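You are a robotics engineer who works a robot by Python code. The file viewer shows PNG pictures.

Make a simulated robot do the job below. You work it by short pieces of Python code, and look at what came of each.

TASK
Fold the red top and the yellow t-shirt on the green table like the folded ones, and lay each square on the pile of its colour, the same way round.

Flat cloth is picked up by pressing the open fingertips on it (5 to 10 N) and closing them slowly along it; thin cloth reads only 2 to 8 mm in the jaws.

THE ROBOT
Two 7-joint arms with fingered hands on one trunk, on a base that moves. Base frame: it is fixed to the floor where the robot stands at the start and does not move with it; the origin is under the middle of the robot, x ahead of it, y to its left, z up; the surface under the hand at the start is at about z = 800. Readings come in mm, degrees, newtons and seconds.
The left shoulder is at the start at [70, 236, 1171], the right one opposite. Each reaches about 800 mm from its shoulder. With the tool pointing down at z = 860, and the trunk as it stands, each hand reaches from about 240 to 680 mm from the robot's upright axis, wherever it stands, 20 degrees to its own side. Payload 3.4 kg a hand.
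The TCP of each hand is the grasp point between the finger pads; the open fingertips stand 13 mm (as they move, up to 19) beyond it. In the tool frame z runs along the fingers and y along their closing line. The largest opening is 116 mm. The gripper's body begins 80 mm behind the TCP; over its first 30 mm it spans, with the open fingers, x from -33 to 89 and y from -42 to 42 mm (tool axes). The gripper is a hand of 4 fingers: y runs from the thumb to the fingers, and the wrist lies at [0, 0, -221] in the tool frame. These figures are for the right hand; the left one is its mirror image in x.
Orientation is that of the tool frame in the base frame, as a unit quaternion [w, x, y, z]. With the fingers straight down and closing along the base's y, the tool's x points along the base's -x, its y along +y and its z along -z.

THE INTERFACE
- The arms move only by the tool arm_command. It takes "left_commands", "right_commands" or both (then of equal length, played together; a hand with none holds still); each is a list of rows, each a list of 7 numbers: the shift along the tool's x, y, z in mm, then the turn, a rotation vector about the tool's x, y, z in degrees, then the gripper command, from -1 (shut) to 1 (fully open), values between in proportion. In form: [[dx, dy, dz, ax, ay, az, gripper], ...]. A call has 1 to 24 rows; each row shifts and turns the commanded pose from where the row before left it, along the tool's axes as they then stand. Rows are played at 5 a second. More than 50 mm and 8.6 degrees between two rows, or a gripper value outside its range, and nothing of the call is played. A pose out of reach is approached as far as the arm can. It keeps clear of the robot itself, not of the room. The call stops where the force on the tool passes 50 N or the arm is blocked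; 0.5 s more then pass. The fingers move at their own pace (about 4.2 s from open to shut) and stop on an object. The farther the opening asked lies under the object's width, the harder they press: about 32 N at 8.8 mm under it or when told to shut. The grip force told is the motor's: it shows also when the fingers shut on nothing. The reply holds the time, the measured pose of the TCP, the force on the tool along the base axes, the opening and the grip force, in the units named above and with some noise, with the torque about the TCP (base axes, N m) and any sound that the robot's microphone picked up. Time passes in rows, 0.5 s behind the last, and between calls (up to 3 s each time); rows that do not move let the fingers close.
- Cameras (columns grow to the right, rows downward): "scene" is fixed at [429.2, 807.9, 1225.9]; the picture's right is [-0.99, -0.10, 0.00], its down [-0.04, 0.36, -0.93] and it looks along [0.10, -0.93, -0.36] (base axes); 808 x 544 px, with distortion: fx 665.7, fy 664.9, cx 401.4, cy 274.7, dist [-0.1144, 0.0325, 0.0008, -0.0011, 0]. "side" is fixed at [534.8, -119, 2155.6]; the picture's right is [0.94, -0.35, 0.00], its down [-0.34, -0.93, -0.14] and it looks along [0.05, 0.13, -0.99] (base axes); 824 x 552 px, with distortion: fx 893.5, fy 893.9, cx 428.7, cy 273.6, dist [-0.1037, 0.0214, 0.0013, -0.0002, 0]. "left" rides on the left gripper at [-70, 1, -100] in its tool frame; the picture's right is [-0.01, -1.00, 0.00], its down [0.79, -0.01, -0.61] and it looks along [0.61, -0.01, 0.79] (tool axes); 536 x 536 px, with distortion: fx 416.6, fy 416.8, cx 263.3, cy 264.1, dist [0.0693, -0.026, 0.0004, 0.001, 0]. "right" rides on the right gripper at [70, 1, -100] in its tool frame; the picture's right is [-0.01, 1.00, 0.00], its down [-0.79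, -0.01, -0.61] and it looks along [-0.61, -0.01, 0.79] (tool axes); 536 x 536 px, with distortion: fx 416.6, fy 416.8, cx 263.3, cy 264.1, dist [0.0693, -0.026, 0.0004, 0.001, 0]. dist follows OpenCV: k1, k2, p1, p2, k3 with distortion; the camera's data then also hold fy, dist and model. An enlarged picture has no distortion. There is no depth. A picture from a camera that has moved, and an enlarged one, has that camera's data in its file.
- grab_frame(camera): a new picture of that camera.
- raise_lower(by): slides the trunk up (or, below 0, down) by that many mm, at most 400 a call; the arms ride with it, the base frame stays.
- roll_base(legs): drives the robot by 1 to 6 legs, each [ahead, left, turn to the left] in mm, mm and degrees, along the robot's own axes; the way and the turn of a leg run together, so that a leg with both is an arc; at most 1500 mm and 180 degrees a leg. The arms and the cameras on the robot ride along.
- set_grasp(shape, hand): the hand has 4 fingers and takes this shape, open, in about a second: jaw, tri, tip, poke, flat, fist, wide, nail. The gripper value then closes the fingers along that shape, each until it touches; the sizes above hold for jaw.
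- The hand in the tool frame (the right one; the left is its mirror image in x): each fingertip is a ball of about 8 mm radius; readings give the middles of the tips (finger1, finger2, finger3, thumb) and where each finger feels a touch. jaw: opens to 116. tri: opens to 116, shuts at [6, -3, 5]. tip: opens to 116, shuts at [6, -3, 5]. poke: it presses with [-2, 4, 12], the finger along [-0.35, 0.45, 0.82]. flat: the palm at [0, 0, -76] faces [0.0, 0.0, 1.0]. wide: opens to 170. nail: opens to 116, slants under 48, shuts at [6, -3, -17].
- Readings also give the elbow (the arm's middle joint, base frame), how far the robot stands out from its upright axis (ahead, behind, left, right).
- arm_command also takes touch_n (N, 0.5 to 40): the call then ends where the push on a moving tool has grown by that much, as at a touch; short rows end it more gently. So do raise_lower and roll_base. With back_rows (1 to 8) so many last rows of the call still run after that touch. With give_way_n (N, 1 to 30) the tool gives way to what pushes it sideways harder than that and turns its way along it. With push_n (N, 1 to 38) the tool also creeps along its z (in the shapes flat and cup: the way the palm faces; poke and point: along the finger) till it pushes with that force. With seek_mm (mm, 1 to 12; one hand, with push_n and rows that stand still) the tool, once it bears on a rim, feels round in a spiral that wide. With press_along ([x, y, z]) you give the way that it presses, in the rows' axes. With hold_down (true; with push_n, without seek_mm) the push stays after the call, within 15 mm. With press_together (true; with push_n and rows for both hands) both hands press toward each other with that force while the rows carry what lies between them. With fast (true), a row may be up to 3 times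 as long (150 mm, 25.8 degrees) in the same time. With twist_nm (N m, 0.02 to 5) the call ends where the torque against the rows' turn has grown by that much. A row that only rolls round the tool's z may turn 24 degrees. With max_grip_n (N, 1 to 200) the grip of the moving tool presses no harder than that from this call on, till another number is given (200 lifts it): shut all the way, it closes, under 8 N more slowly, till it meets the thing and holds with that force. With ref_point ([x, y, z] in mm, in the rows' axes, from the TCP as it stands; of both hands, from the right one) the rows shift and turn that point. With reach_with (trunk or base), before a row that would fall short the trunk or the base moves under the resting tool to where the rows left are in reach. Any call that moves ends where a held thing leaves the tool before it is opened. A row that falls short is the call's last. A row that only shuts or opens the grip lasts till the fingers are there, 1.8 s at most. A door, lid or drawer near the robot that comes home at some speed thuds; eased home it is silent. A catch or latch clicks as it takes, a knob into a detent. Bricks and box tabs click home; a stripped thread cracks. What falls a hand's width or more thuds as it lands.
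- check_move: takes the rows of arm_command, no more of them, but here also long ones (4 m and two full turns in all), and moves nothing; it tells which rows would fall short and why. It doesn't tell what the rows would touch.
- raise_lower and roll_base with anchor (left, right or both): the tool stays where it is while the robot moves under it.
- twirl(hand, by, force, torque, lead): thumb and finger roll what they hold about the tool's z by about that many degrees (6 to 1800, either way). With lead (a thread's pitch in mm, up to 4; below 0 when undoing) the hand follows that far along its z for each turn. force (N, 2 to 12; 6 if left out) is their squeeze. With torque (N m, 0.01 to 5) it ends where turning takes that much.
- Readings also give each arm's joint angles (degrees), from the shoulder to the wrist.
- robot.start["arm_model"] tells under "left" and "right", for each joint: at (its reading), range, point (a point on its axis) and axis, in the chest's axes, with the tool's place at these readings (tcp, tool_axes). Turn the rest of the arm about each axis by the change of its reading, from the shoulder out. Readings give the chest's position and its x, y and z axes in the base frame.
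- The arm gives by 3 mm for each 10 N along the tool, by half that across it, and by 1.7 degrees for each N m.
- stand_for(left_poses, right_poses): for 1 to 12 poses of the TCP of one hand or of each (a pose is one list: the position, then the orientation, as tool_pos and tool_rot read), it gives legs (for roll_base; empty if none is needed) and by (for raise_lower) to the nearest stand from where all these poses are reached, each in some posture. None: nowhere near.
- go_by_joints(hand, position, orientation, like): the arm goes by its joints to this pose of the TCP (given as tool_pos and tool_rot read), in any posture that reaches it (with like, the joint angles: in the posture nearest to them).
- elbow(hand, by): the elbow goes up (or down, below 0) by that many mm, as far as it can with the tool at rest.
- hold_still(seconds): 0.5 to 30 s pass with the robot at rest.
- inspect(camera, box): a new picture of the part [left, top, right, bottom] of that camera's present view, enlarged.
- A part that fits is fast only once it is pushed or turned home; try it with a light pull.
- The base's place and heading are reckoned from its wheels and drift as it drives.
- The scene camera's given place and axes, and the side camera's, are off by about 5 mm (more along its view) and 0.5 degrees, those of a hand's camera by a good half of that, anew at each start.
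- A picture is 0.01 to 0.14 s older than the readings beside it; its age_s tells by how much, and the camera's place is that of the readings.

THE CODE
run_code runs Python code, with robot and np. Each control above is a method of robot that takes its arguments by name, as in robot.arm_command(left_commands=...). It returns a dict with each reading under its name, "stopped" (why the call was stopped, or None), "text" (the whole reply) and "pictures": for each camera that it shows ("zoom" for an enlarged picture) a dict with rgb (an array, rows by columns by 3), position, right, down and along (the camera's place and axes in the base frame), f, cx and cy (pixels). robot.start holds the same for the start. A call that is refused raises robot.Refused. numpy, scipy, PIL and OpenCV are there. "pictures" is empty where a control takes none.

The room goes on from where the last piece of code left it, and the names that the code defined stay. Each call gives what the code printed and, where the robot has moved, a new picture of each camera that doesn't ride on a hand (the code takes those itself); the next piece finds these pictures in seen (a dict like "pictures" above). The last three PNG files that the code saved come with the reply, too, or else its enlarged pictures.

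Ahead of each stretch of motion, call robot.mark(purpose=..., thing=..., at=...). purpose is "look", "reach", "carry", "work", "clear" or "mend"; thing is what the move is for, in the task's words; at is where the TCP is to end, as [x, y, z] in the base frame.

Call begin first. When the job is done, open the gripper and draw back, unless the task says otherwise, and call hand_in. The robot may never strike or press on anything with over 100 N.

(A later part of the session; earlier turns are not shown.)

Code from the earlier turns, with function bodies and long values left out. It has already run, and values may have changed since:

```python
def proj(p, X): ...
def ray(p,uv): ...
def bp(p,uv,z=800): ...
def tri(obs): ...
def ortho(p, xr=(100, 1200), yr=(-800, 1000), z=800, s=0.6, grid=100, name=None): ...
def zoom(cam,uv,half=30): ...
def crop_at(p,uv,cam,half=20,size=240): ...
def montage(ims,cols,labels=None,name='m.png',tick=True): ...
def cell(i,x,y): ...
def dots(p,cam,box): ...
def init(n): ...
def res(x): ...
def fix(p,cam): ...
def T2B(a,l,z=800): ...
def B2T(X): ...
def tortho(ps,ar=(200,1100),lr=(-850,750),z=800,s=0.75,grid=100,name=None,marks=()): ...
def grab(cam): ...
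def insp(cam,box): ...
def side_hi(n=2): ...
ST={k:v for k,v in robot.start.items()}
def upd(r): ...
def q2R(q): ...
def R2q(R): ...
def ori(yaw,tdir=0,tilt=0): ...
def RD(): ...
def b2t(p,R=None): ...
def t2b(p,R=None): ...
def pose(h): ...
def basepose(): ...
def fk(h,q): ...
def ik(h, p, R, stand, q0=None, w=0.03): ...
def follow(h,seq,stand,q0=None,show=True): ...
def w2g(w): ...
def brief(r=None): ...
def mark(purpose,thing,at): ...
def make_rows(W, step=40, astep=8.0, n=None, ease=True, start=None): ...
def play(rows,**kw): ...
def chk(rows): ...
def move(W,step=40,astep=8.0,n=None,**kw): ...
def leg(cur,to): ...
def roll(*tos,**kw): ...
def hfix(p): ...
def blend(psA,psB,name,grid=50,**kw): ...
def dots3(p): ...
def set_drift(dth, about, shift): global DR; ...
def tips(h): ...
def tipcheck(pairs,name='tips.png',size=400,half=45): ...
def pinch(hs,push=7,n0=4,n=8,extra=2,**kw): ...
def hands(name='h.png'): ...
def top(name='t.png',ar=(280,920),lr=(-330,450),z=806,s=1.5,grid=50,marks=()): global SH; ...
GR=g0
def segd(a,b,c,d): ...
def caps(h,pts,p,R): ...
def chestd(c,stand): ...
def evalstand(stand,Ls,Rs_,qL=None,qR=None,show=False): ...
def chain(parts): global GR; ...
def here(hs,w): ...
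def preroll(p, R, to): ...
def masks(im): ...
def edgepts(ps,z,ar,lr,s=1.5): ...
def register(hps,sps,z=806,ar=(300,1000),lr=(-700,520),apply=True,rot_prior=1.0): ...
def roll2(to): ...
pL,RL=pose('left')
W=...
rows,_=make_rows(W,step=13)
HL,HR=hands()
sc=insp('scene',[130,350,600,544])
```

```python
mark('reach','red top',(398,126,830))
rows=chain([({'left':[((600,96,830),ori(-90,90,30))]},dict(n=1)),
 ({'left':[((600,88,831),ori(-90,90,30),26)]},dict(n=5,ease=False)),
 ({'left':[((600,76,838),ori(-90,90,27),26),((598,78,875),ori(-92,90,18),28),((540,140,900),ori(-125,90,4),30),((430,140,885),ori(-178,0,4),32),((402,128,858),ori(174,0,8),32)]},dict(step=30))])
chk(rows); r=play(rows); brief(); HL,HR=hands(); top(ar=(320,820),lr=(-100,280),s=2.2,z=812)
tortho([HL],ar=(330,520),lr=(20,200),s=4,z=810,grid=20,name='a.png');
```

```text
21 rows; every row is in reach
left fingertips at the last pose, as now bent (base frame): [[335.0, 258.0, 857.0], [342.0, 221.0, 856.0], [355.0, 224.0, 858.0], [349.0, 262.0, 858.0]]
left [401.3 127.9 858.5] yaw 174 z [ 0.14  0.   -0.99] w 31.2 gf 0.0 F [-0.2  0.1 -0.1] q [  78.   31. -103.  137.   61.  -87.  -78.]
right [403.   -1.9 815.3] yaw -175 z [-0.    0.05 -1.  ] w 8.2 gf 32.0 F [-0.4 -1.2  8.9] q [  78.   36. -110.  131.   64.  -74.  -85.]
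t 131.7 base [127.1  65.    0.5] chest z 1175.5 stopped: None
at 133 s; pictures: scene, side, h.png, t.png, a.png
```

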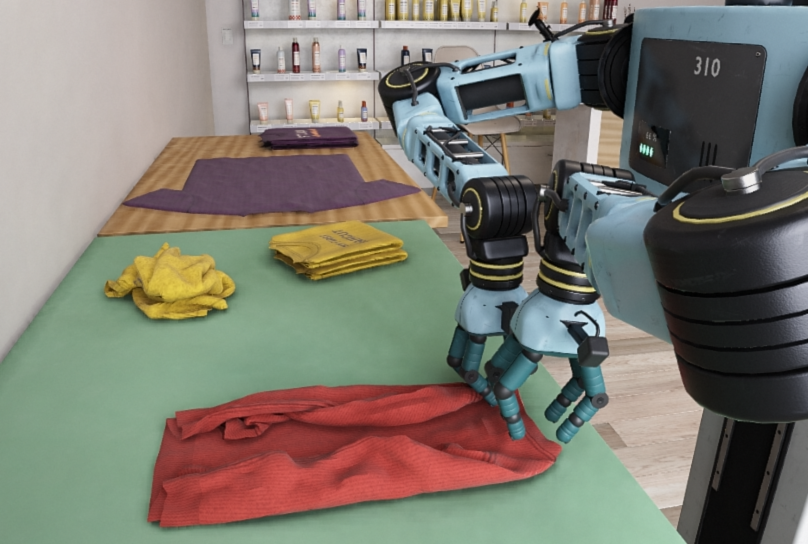

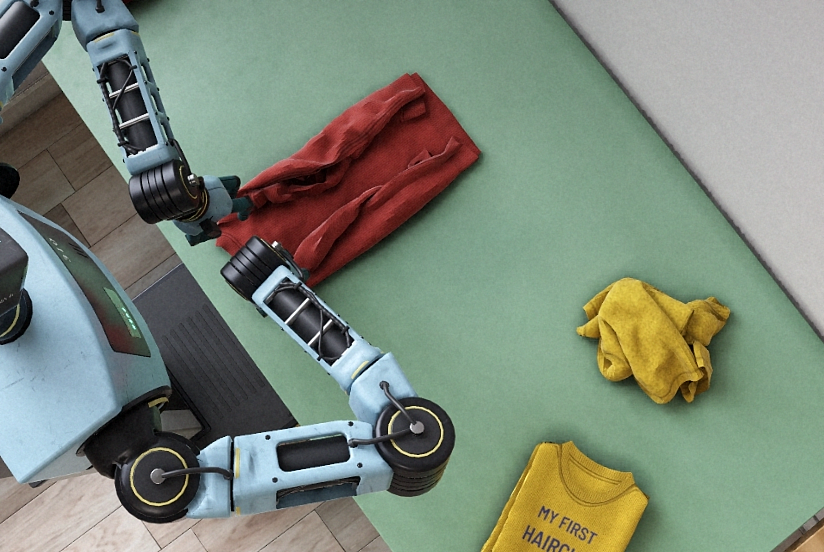

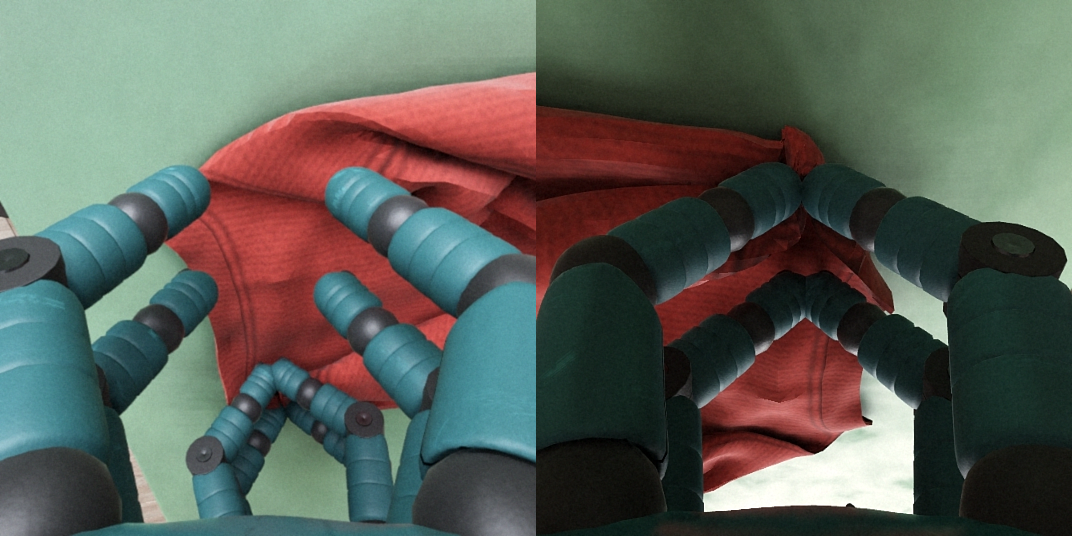

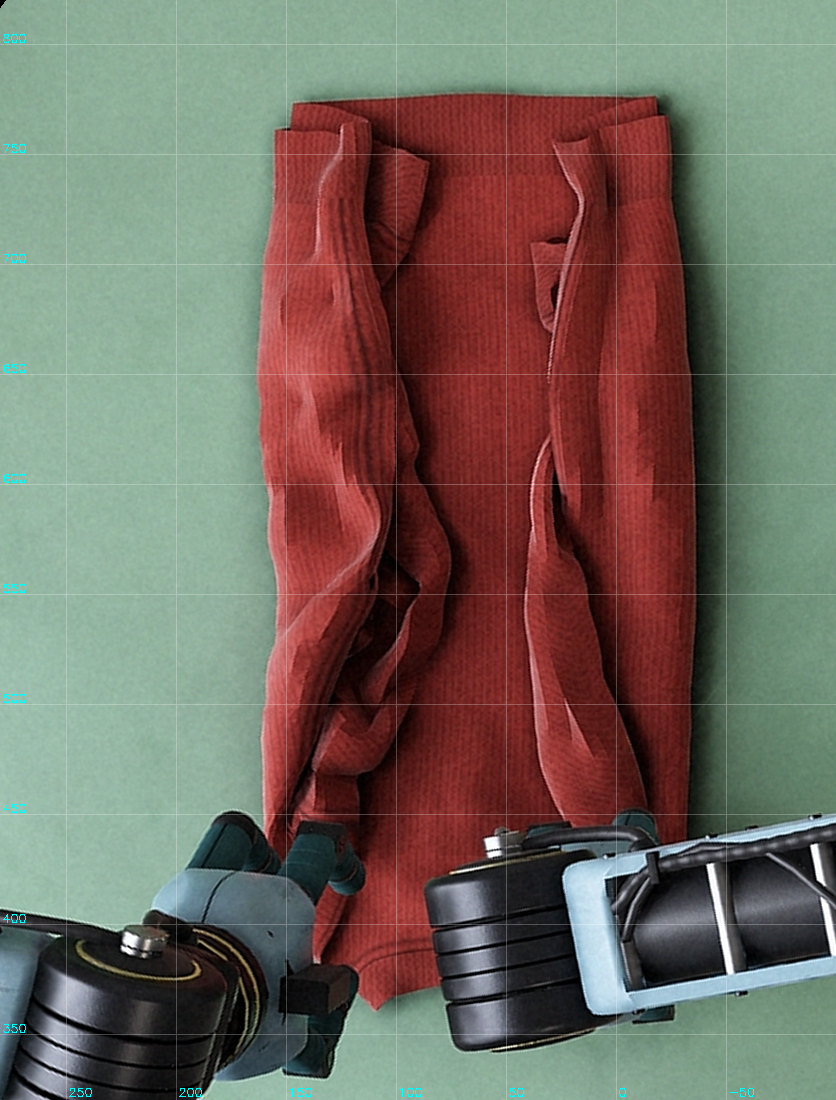

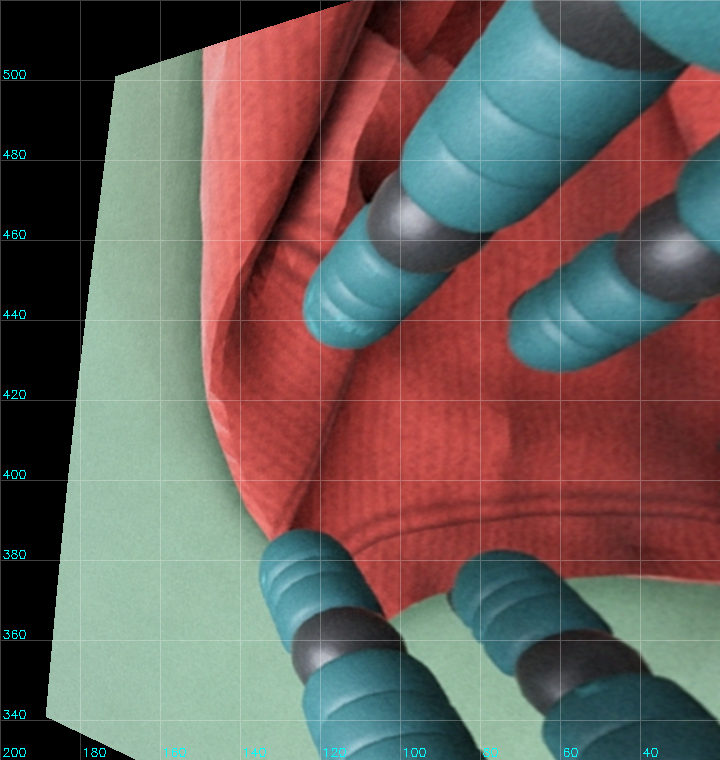

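```python
def press(hs,push=8,n=5):
    return play({h:[[0,0,0,0,0,0,GR[h]]]*n for h in hs},push_n=push)
def close(hs,push=9,n=7,dz=2.5,extra=2,dy=None):
    for it in range(4):
        rows={}
        for h in hs:
            g0=GR[h]; y=(dy or {}).get(h,0) if it==0 else 0
            rows[h]=[[0,y/n,dz/n,0,0,0,float(g)] for g in np.linspace(g0,-1,n+1)[1:]]+[[0,0,0,0,0,0,-1]]*extra
        r=play(rows,push_n=push)
        if not r['stopped'] or 'left the tool' not in r['stopped']: break
        for h in hs: GR[h]=w2g(max(0,ST[h+'_width']-2)) if ST[h+'_grasp_force']<20 else -1
        n=max(3,n//2); dz=dz/2
    for h in hs: print(h,'tips',np.round(tips(h),0).tolist(),ST[h+'_fingertips'])
    return r
mark('reach','red top',(392,122,815))
rows,_=make_rows({'left':[((392,122,826),ori(174,0,8),32)]},step=14); chk(rows); r=play(rows)
r=press(['left'],n=6); brief(); print(np.round(tips('left'),1)); hands('h0.png');
```

```text
3 rows; every row is in reach
left fingertips at the last pose, as now bent (base frame): [[311.0, 247.0, 818.0], [319.0, 210.0, 817.0], [365.0, 219.0, 824.0], [357.0, 256.0, 824.0]]
left [392.9 121.8 817.8] yaw 174 z [ 0.14  0.   -0.99] w 31.6 gf 0.1 F [-1.6  0.4  7.5] q [  74.   29. -109.  133.   54.  -84.  -77.]
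right [402.9  -2.  815.2] yaw -175 z [-0.    0.05 -1.  ] w 8.2 gf 32.5 F [-0.1 -1.   9.1] q [  78.   36. -110.  131.   64.  -74.  -85.]
t 135.5 base [127.1  65.    0.5] chest z 1175.6 stopped: None
[[371.3 143.3 810.3]
 [368.4 104.9 810.3]
 [415.  100.2 815.5]
 [419.6 138.1 815.6]]
at 136 s; pictures: scene, side, h0.png
```

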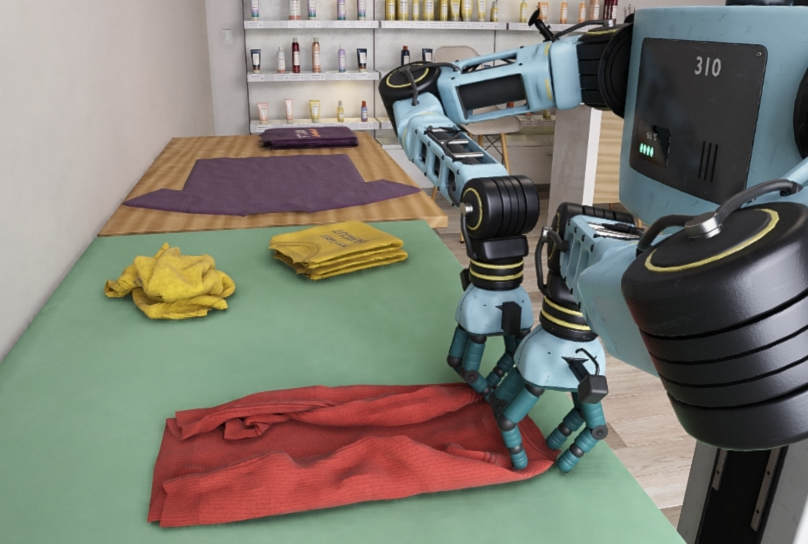

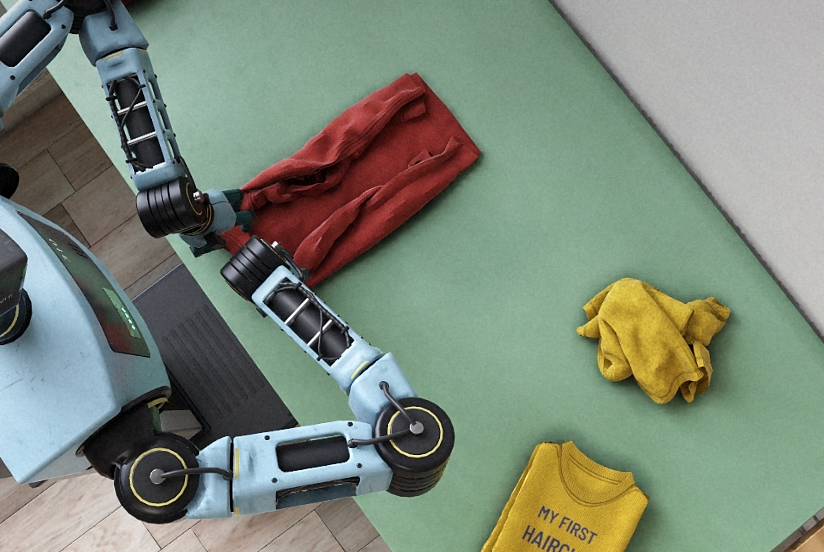

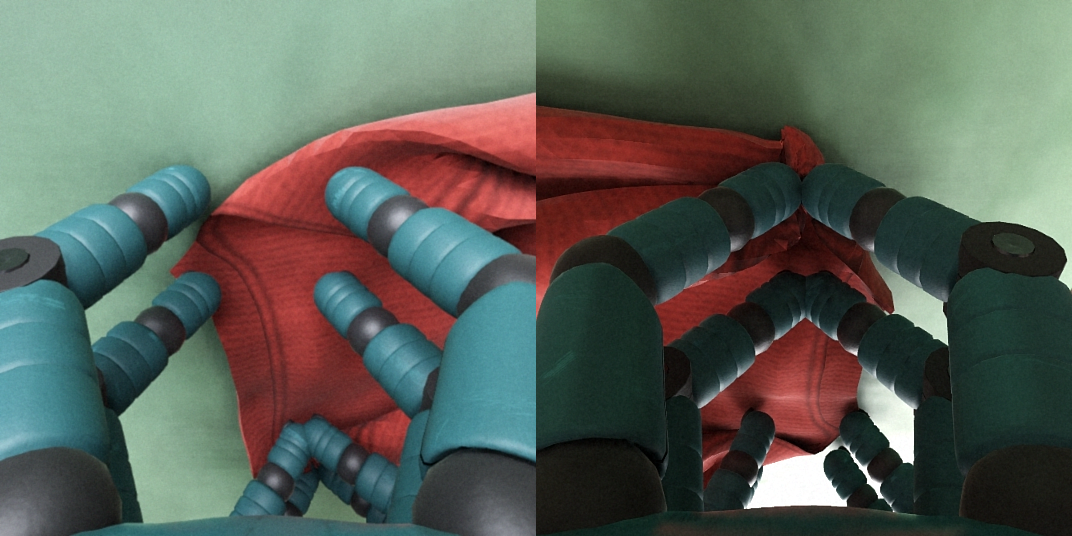

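```python
r=close(['left'],dz=3.5); brief(); hands();
```

```text
left tips [[395.0, 141.0, 812.0], [387.0, 104.0, 811.0], [402.0, 102.0, 812.0], [403.0, 139.0, 813.0]] [[-19.2, 2.0, 1.3], [18.6, 5.4, 0.4], [19.2, -9.5, 2.0], [-18.3, -7.0, 1.4]]
left [394.3 121.7 812.9] yaw 174 z [ 0.14  0.   -0.99] w 9.8 gf 32.3 F [-1.  -0.5  9.1] q [  73.   29. -109.  133.   52.  -84.  -77.]
right [402.8  -2.  815.3] yaw -175 z [-0.    0.05 -1.  ] w 8.2 gf 31.9 F [-0.2 -0.8  8.6] q [  78.   36. -110.  131.   64.  -74.  -85.]
t 139.5 base [127.1  64.9   0.5] chest z 1175.5 stopped: None
at 140 s; pictures: scene, side, h.png
```

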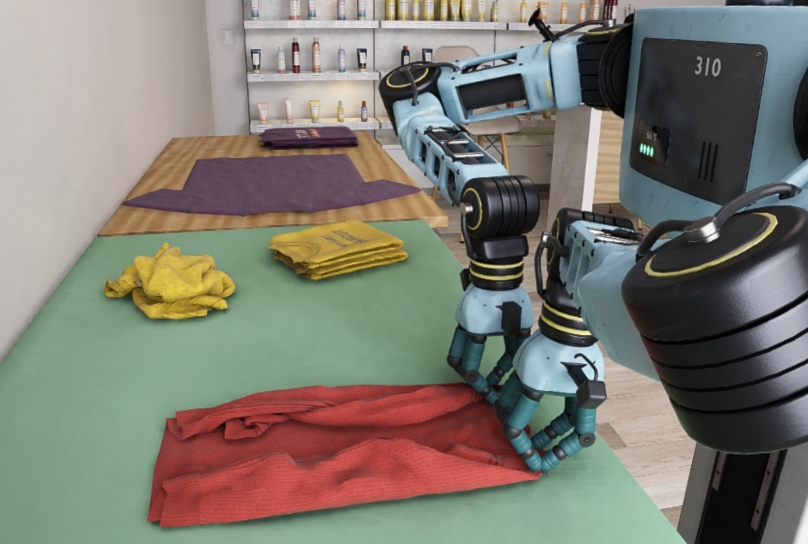

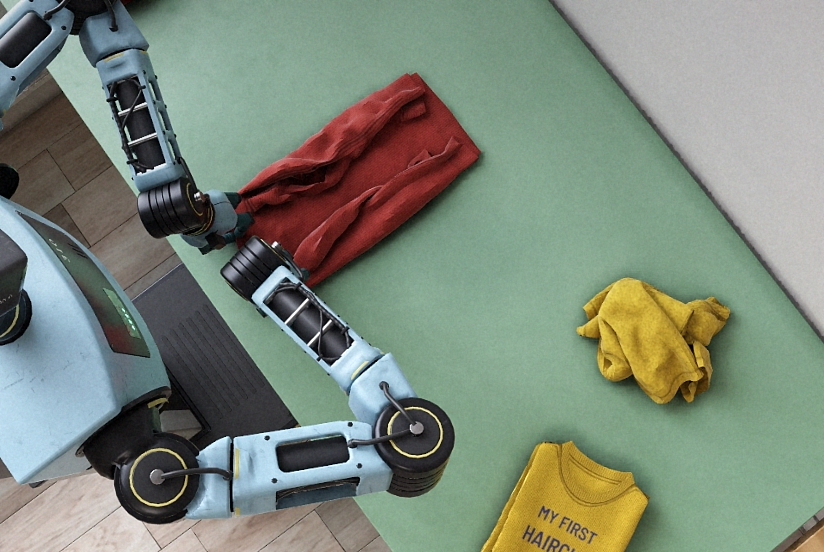

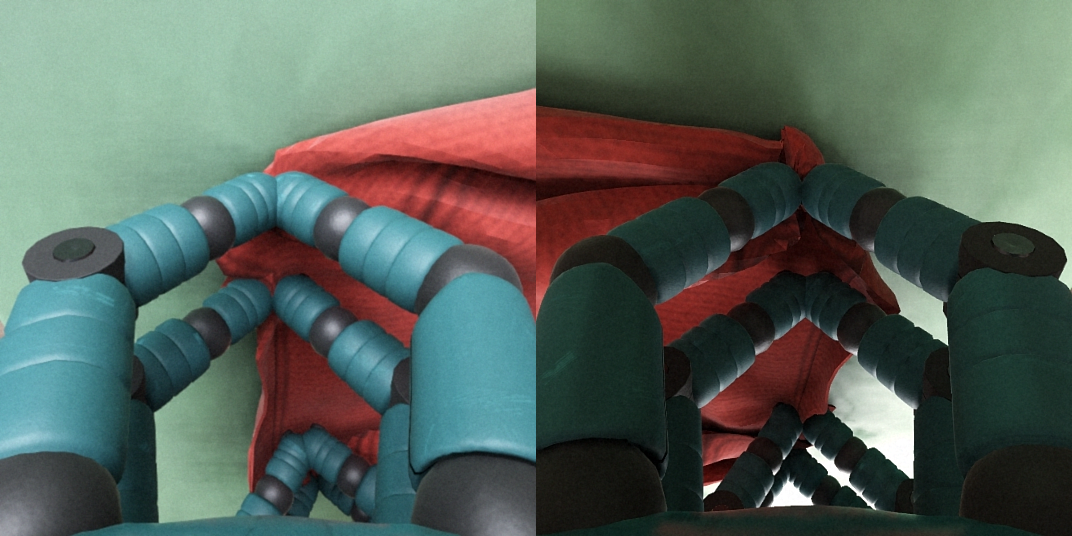

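```python
mark('work','red top',(760,124,845))
W={'left':[((400,122,850),ori(176,0,6)),((435,123,915),ori(180,0,3)),((500,124,962),ori(183,0,0))],
   'right':[((408,-2,852),ori(184,90,3)),((440,-2,915),ori(182,90,2)),((500,-2,960),ori(180,90,1))]}
rows,_=make_rows(W,step=18); chk(rows); r=play(rows); brief(); hands();
```

```text
11 rows; every row is in reach
left fingertips at the last pose, as now bent (base frame): [[431.0, 285.0, 957.0], [442.0, 249.0, 957.0], [456.0, 254.0, 955.0], [440.0, 288.0, 957.0]]
right fingertips at the last pose, as now bent (base frame): [[478.0, 126.0, 954.0], [467.0, 163.0, 955.0], [477.0, 166.0, 955.0], [492.0, 131.0, 954.0]]
STOPPED stopped in row 4 (left hand): the held thing left the tool; the commanded pose is now the measured one
left [407.3 122.5 866.3] yaw 177 z [ 0.09  0.   -1.  ] w 0.0 gf 3.0 F [-0.3  0.2 -0.7] q [  78.   31. -100.  134.   66.  -87.  -78.]
right [413.9  -2.3 869. ] yaw -176 z [-0.    0.05 -1.  ] w 7.9 gf 32.1 F [ 0.2 -0.7 -0.3] q [  84.   38. -103.  134.   74.  -79.  -85.]
t 140.9 base [127.1  65.    0.5] chest z 1175.4 stopped: stopped in row 4 (left hand): the held thing left the tool; the commanded pose is now the measured one
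at 141 s; pictures: scene, side, h.png
```

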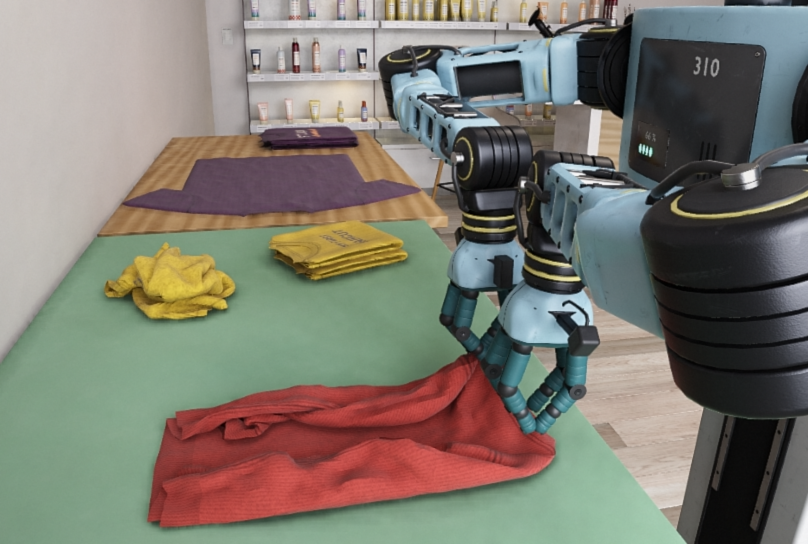

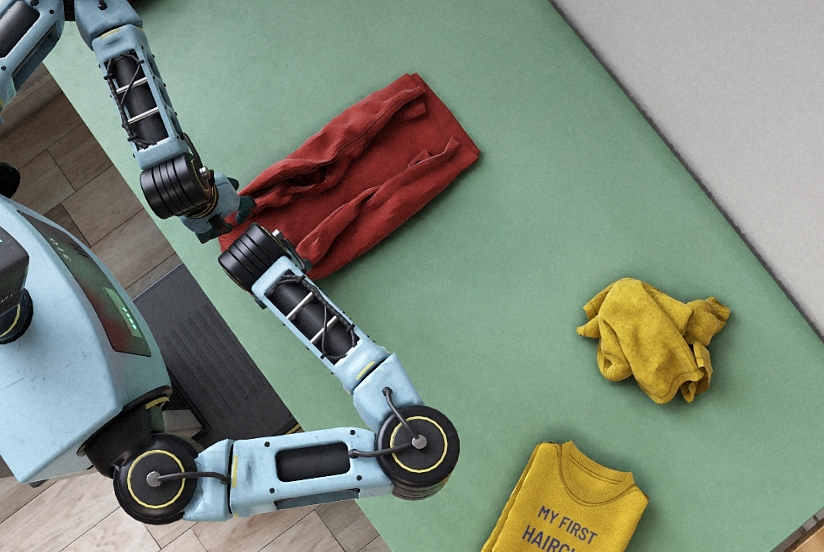

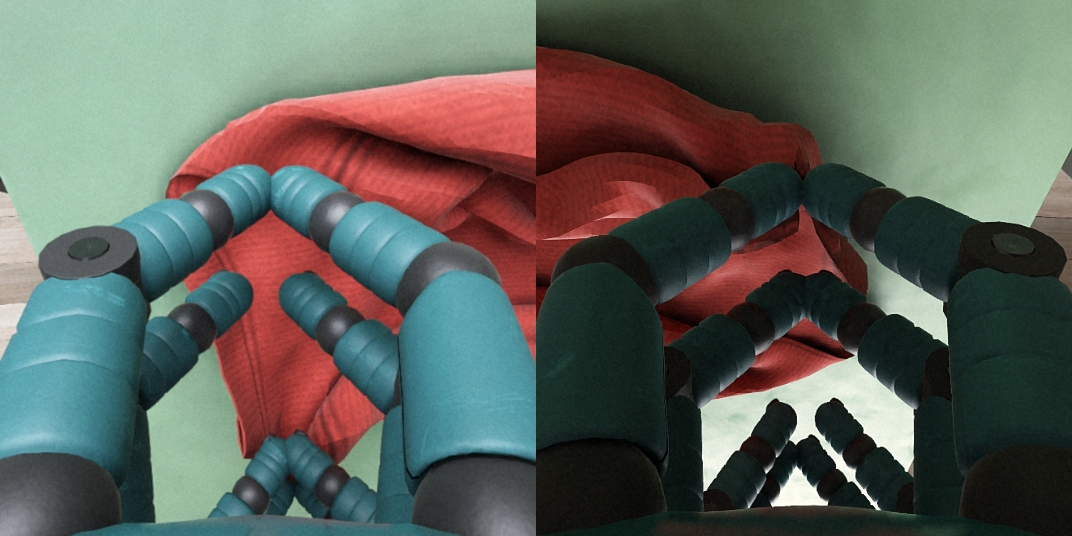

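```python
mark('mend','red top',(400,124,815))
GR['left']=w2g(4)
rows,_=make_rows({'left':[((402,128,864),ori(155,-30,5),28),((400,126,848),ori(138,-42,6),38)]},step=14,astep=6); chk(rows); r=play(rows); brief()
HL,HR=hands(); top(ar=(320,820),lr=(-100,280),s=2.2,z=812)
tortho([HL],ar=(330,520),lr=(20,200),s=4,z=810,grid=20,name='a.png',marks=tips('left'));
```

```text
7 rows; every row is in reach
left fingertips at the last pose, as now bent (base frame): [[346.0, 258.0, 841.0], [325.0, 226.0, 843.0], [347.0, 217.0, 845.0], [357.0, 252.0, 843.0]]
left [400.4 126.4 848.5] yaw 138 z [ 0.07 -0.07 -0.99] w 38.9 gf 0.1 F [-0.4 -0.2  0. ] q [  80.   35. -106.  136.   63.  -78. -117.]
right [414.   -2.2 869.5] yaw -176 z [-0.    0.05 -1.  ] w 7.9 gf 31.7 F [ 0.  -0.3 -0.2] q [  84.   38. -103.  134.   74.  -79.  -85.]
t 143.0 base [127.1  65.    0.5] chest z 1175.5 stopped: None
at 143 s; pictures: scene, side, h.png, t.png, a.png
```

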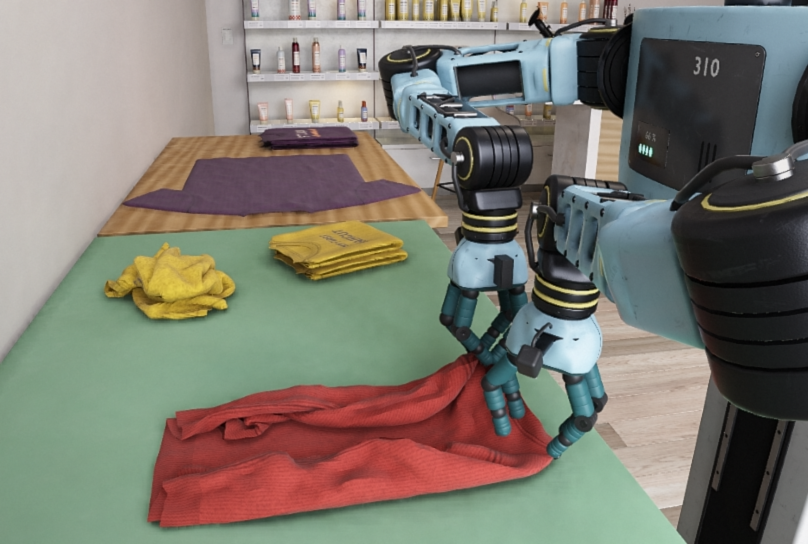

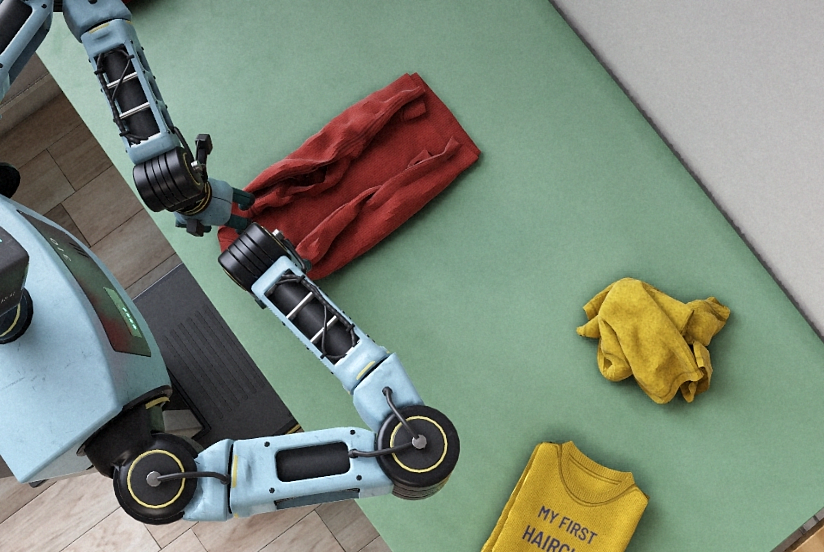

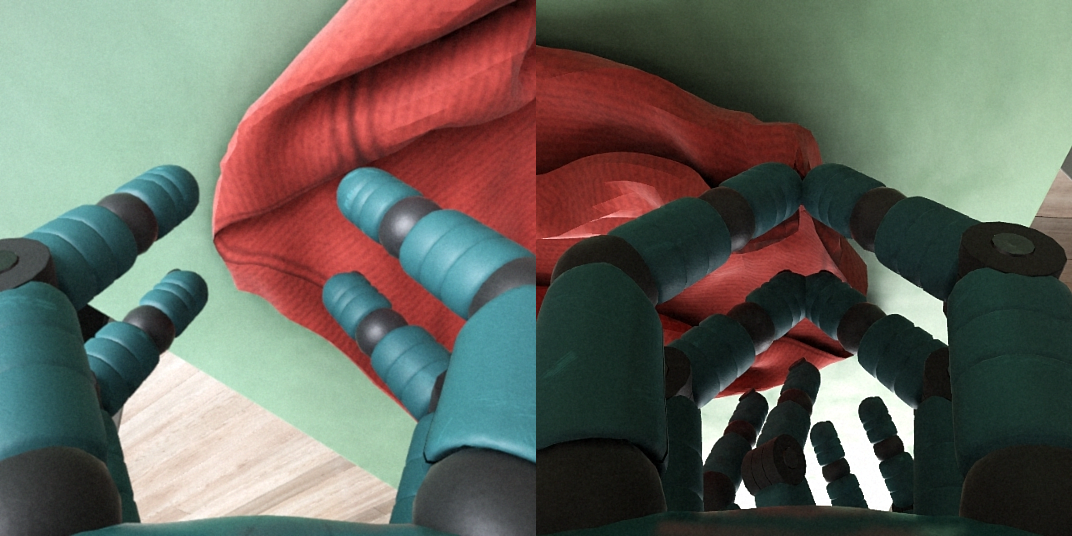

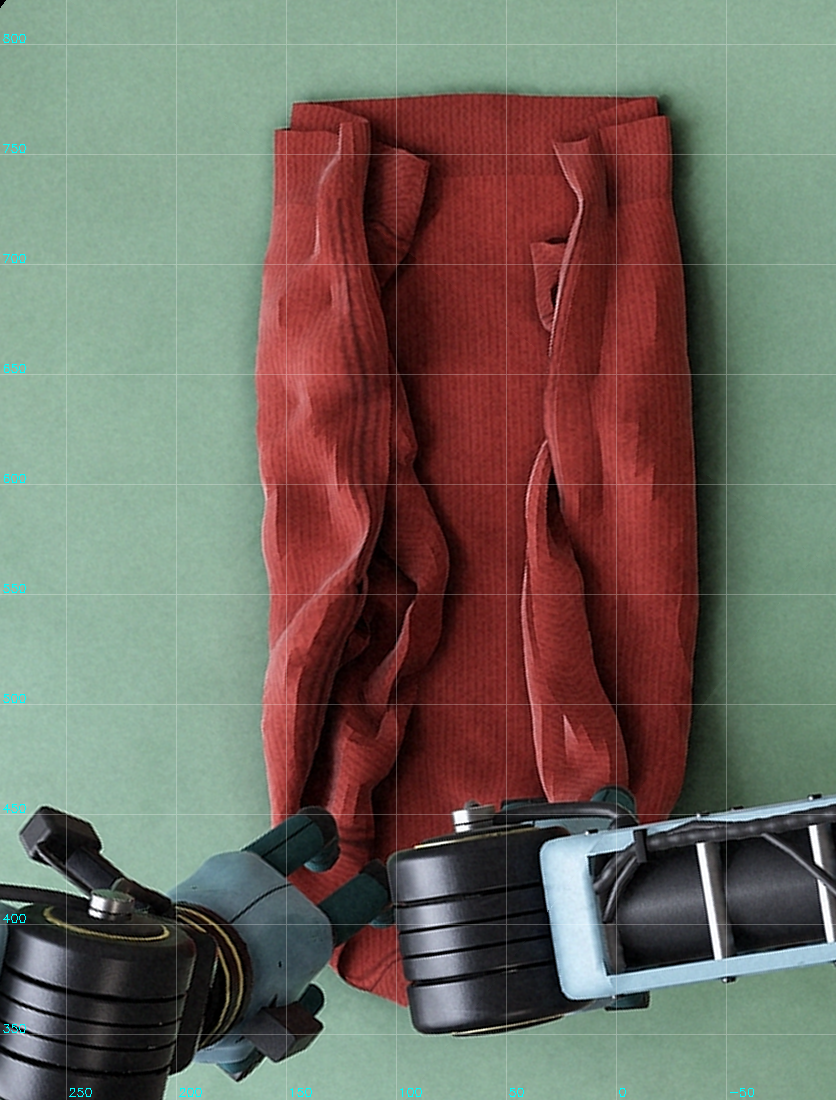

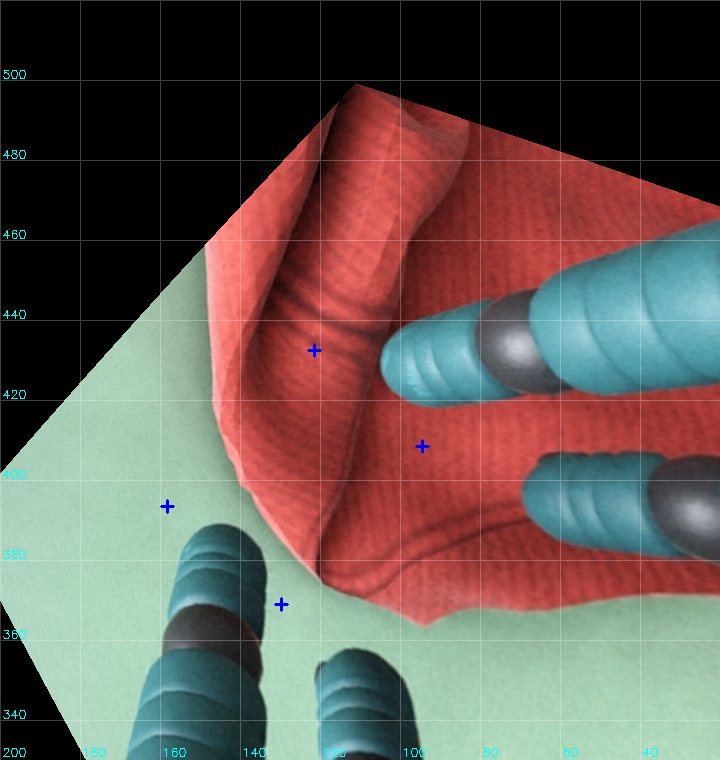

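```python
r=move({'left':[((405,122,826),ori(138,-42,6),42)]},step=12)
r=press(['left'],n=6); brief(); print(np.round(tips('left'),1)); hands('h0.png')
r=close(['left'],dz=3,n=8,dy={'left':-7}); brief(); hands();
```

```text
left [404.9 121.8 816.2] yaw 138 z [ 0.07 -0.07 -1.  ] w 42.4 gf 0.0 F [ 0.2  1.2 11.3] q [  77.   33. -109.  132.   58.  -76. -118.]
right [413.7  -2.1 869.3] yaw -176 z [-0.    0.05 -1.  ] w 7.9 gf 32.2 F [-0.  -0.8 -0.2] q [  84.   38. -103.  134.   74.  -79.  -85.]
t 146.0 base [127.1  65.    0.5] chest z 1175.5 stopped: None
[[397.4 154.  809.6]
 [371.4 125.8 809.3]
 [413.7  88.4 814.4]
 [438.7 116.5 815.5]]
left tips [[418.0, 134.0, 811.0], [392.0, 107.0, 810.0], [404.0, 97.0, 811.0], [430.0, 124.0, 811.0]] [[-18.9, 6.6, 0.9], [19.1, 8.3, 1.8], [18.6, -8.0, 1.7], [-19.2, -9.0, 2.4]]
left [410.5 116.1 812.4] yaw 138 z [ 0.09 -0.07 -0.99] w 13.7 gf 31.9 F [-2.3  0.4  8.3] q [  76.   32. -110.  130.   58.  -75. -118.]
right [413.6  -2.  869.5] yaw -176 z [-0.    0.05 -1.  ] w 7.9 gf 32.1 F [-0.1 -0.5 -0.1] q [  84.   38. -103.  134.   74.  -79.  -85.]
t 150.1 base [127.1  65.    0.5] chest z 1175.4 stopped: None
at 150 s; pictures: scene, side, h0.png, h.png
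```

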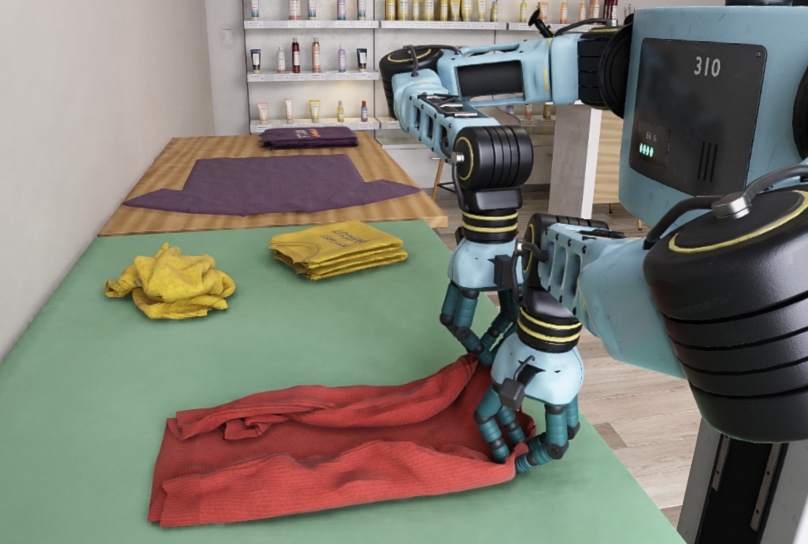

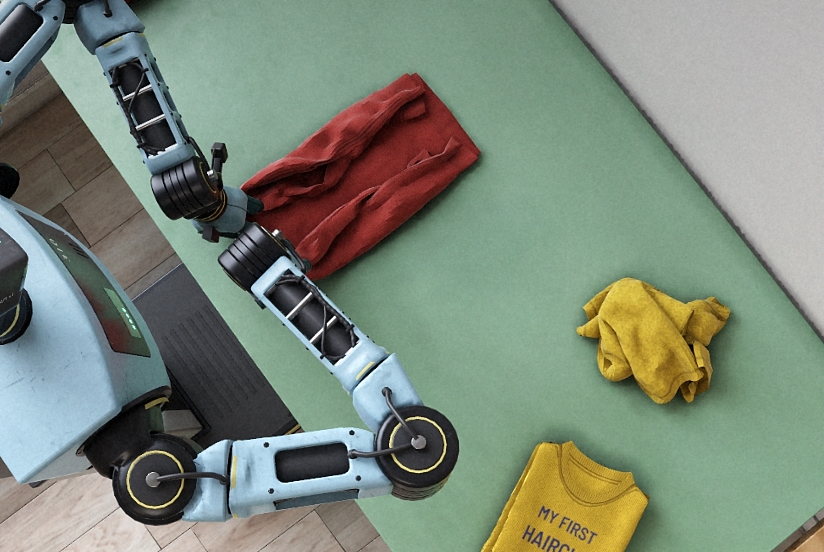

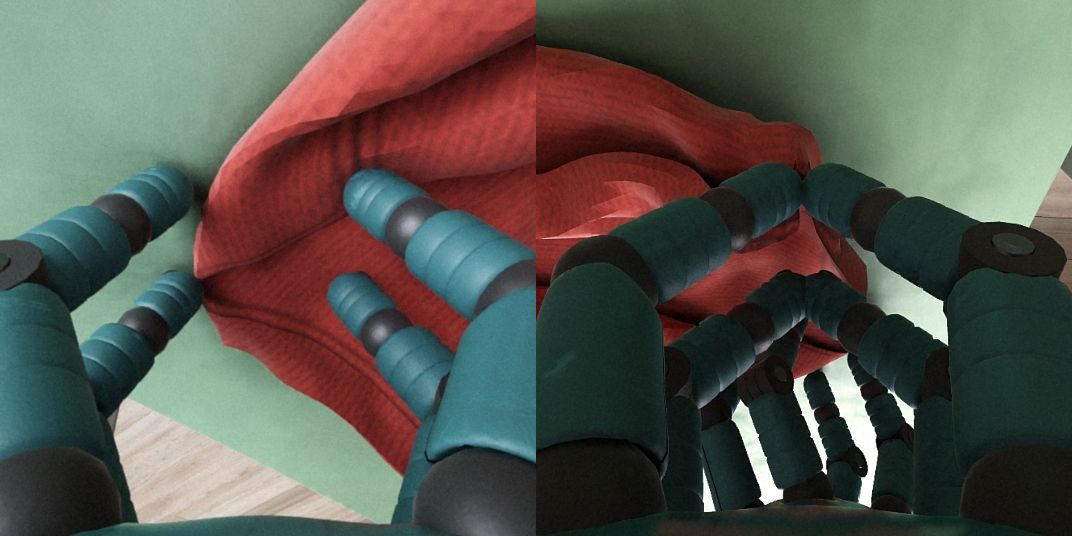

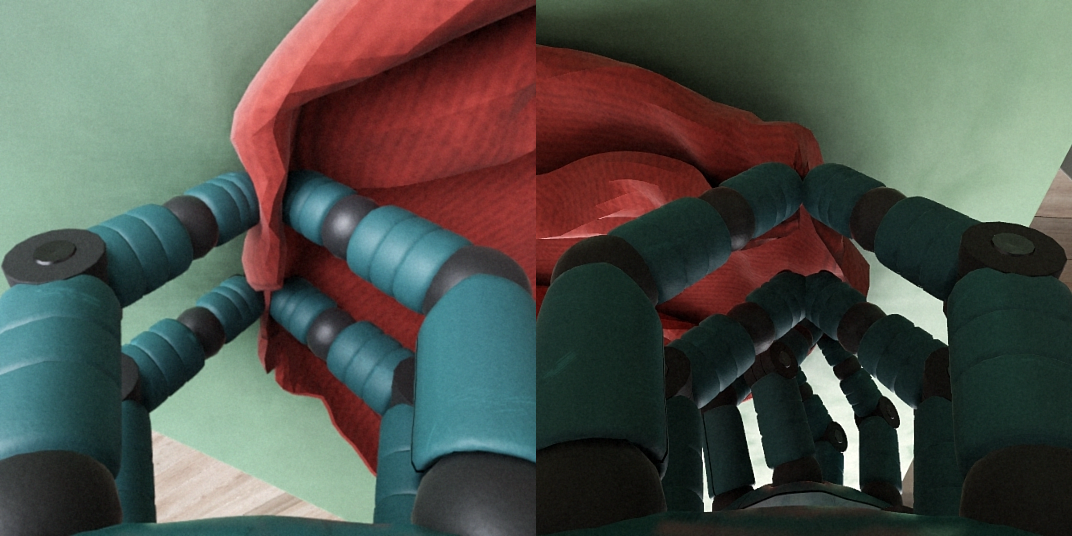

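```python
mark('work','red top',(740,120,845))
W={'left':[((420,120,862),ori(146,-42,4)),((450,122,915),ori(162,-60,2)),((505,123,955),ori(178,-90,1))],
   'right':[((420,-2,880),ori(184,90,3)),((446,-2,922),ori(182,90,2)),((503,-2,960),ori(180,90,1))]}
rows,_=make_rows(W,step=18,astep=6); chk(rows); r=play(rows); brief()
if not r['stopped']:
    b=basepose(); r=roll((b[0]+85,b[1],b[2])); brief()
hands();
```

```text
11 rows; every row is in reach
left fingertips at the last pose, as now bent (base frame): [[433.0, 285.0, 950.0], [443.0, 248.0, 950.0], [458.0, 252.0, 950.0], [449.0, 289.0, 949.0]]
right fingertips at the last pose, as now bent (base frame): [[481.0, 128.0, 956.0], [470.0, 164.0, 958.0], [480.0, 167.0, 958.0], [495.0, 132.0, 956.0]]
left [505.8 122.9 951.8] yaw 178 z [-0.   -0.02 -1.  ] w 13.7 gf 31.8 F [-1.  -1.6 -1.2] q [ 88.  32. -88. 116.  89. -90. -99.]
right [503.   -2.2 959.8] yaw -180 z [ 0.    0.02 -1.  ] w 7.9 gf 32.1 F [-0.8  0.   0.3] q [ 92.  36. -91. 119.  92. -88. -96.]
t 153.2 base [127.1  64.9   0.5] chest z 1175.5 stopped: None
left [592.  124.8 951.6] yaw 178 z [-0.   -0.02 -1.  ] w 13.7 gf 31.6 F [-0.4 -0.8 -0.4] q [ 88.  32. -88. 116.  89. -90. -99.]
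right [ 5.892e+02 -4.000e-01  9.599e+02] yaw -180 z [-0.    0.02 -1.  ] w 7.9 gf 31.7 F [ 0.  -0.3  0.4] q [ 92.  36. -91. 119.  92. -88. -97.]
t 155.3 base [205.7  64.7   0.6] chest z 1175.5 stopped: None
at 155 s; pictures: scene, side, h.png
```

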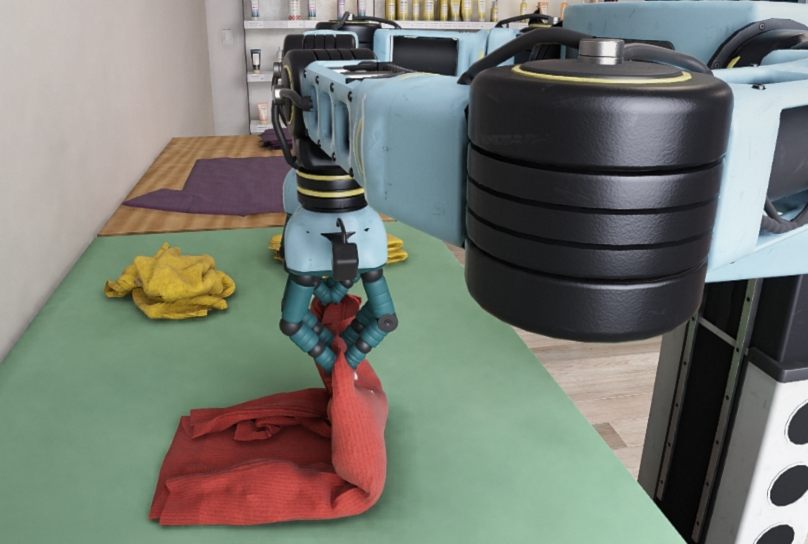

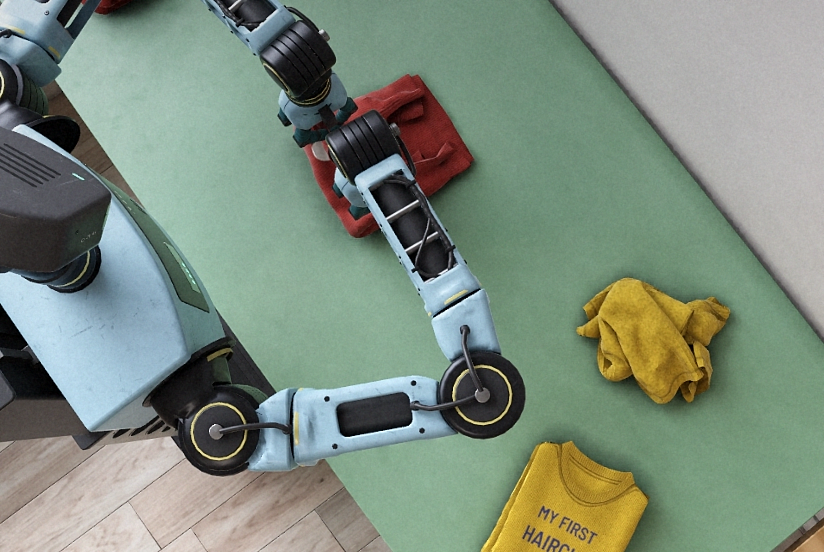

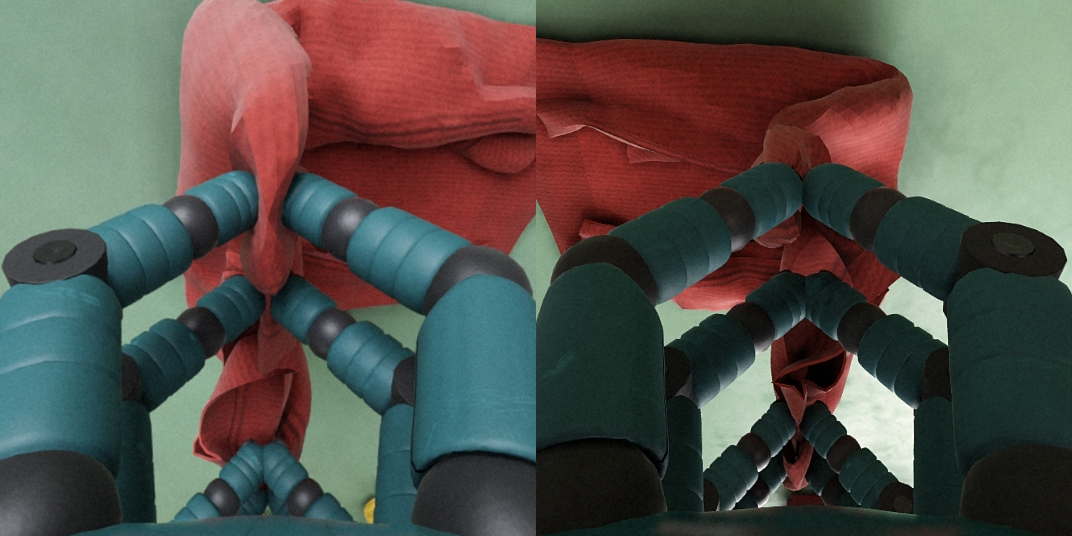

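```python
top(ar=(450,850),lr=(-100,280),s=2.2,z=806)
tipcheck([('left','scene'),('left','side')])
```

```text
at 156 s; pictures: t.png, tips.png
```

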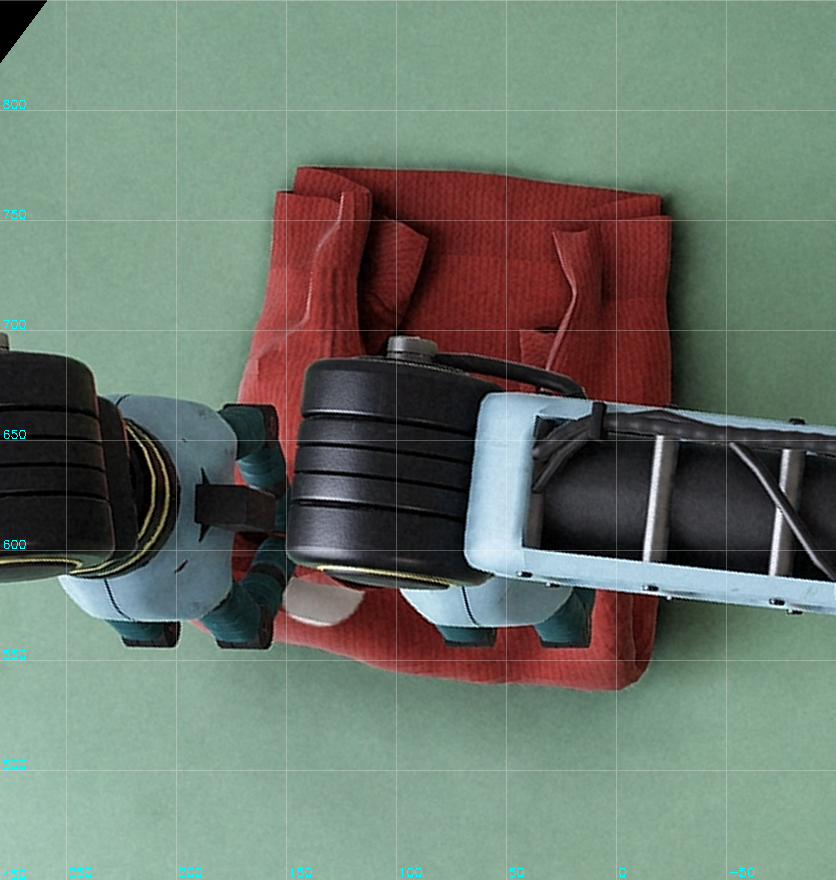

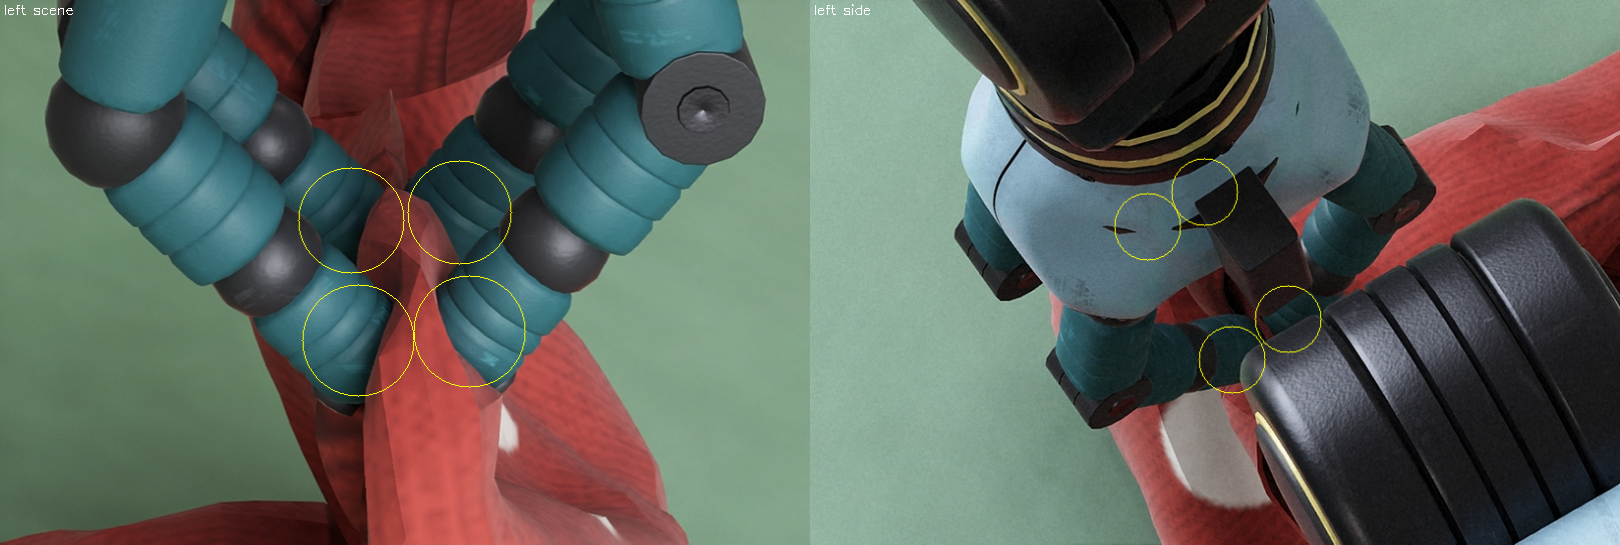

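```python
W={'left':[((650,124,935),ori(190,190,3)),((712,122,888),ori(202,200,10)),((741,120,838),ori(208,205,16))],
   'right':[((655,-3,940),ori(179,170,3)),((720,-6,890),ori(177,170,8)),((750,-7,836),ori(176,170,12))]}
rows,_=make_rows(W,step=18,astep=6); chk(rows)
```

```text
12 rows; every row is in reach
left fingertips at the last pose, as now bent (base frame): [[651.0, 345.0, 839.0], [677.0, 318.0, 838.0], [688.0, 329.0, 834.0], [662.0, 355.0, 834.0]]
right fingertips at the last pose, as now bent (base frame): [[715.0, 198.0, 833.0], [708.0, 235.0, 835.0], [717.0, 237.0, 833.0], [730.0, 201.0, 830.0]]
at 156 s; pictures: scene, side
```

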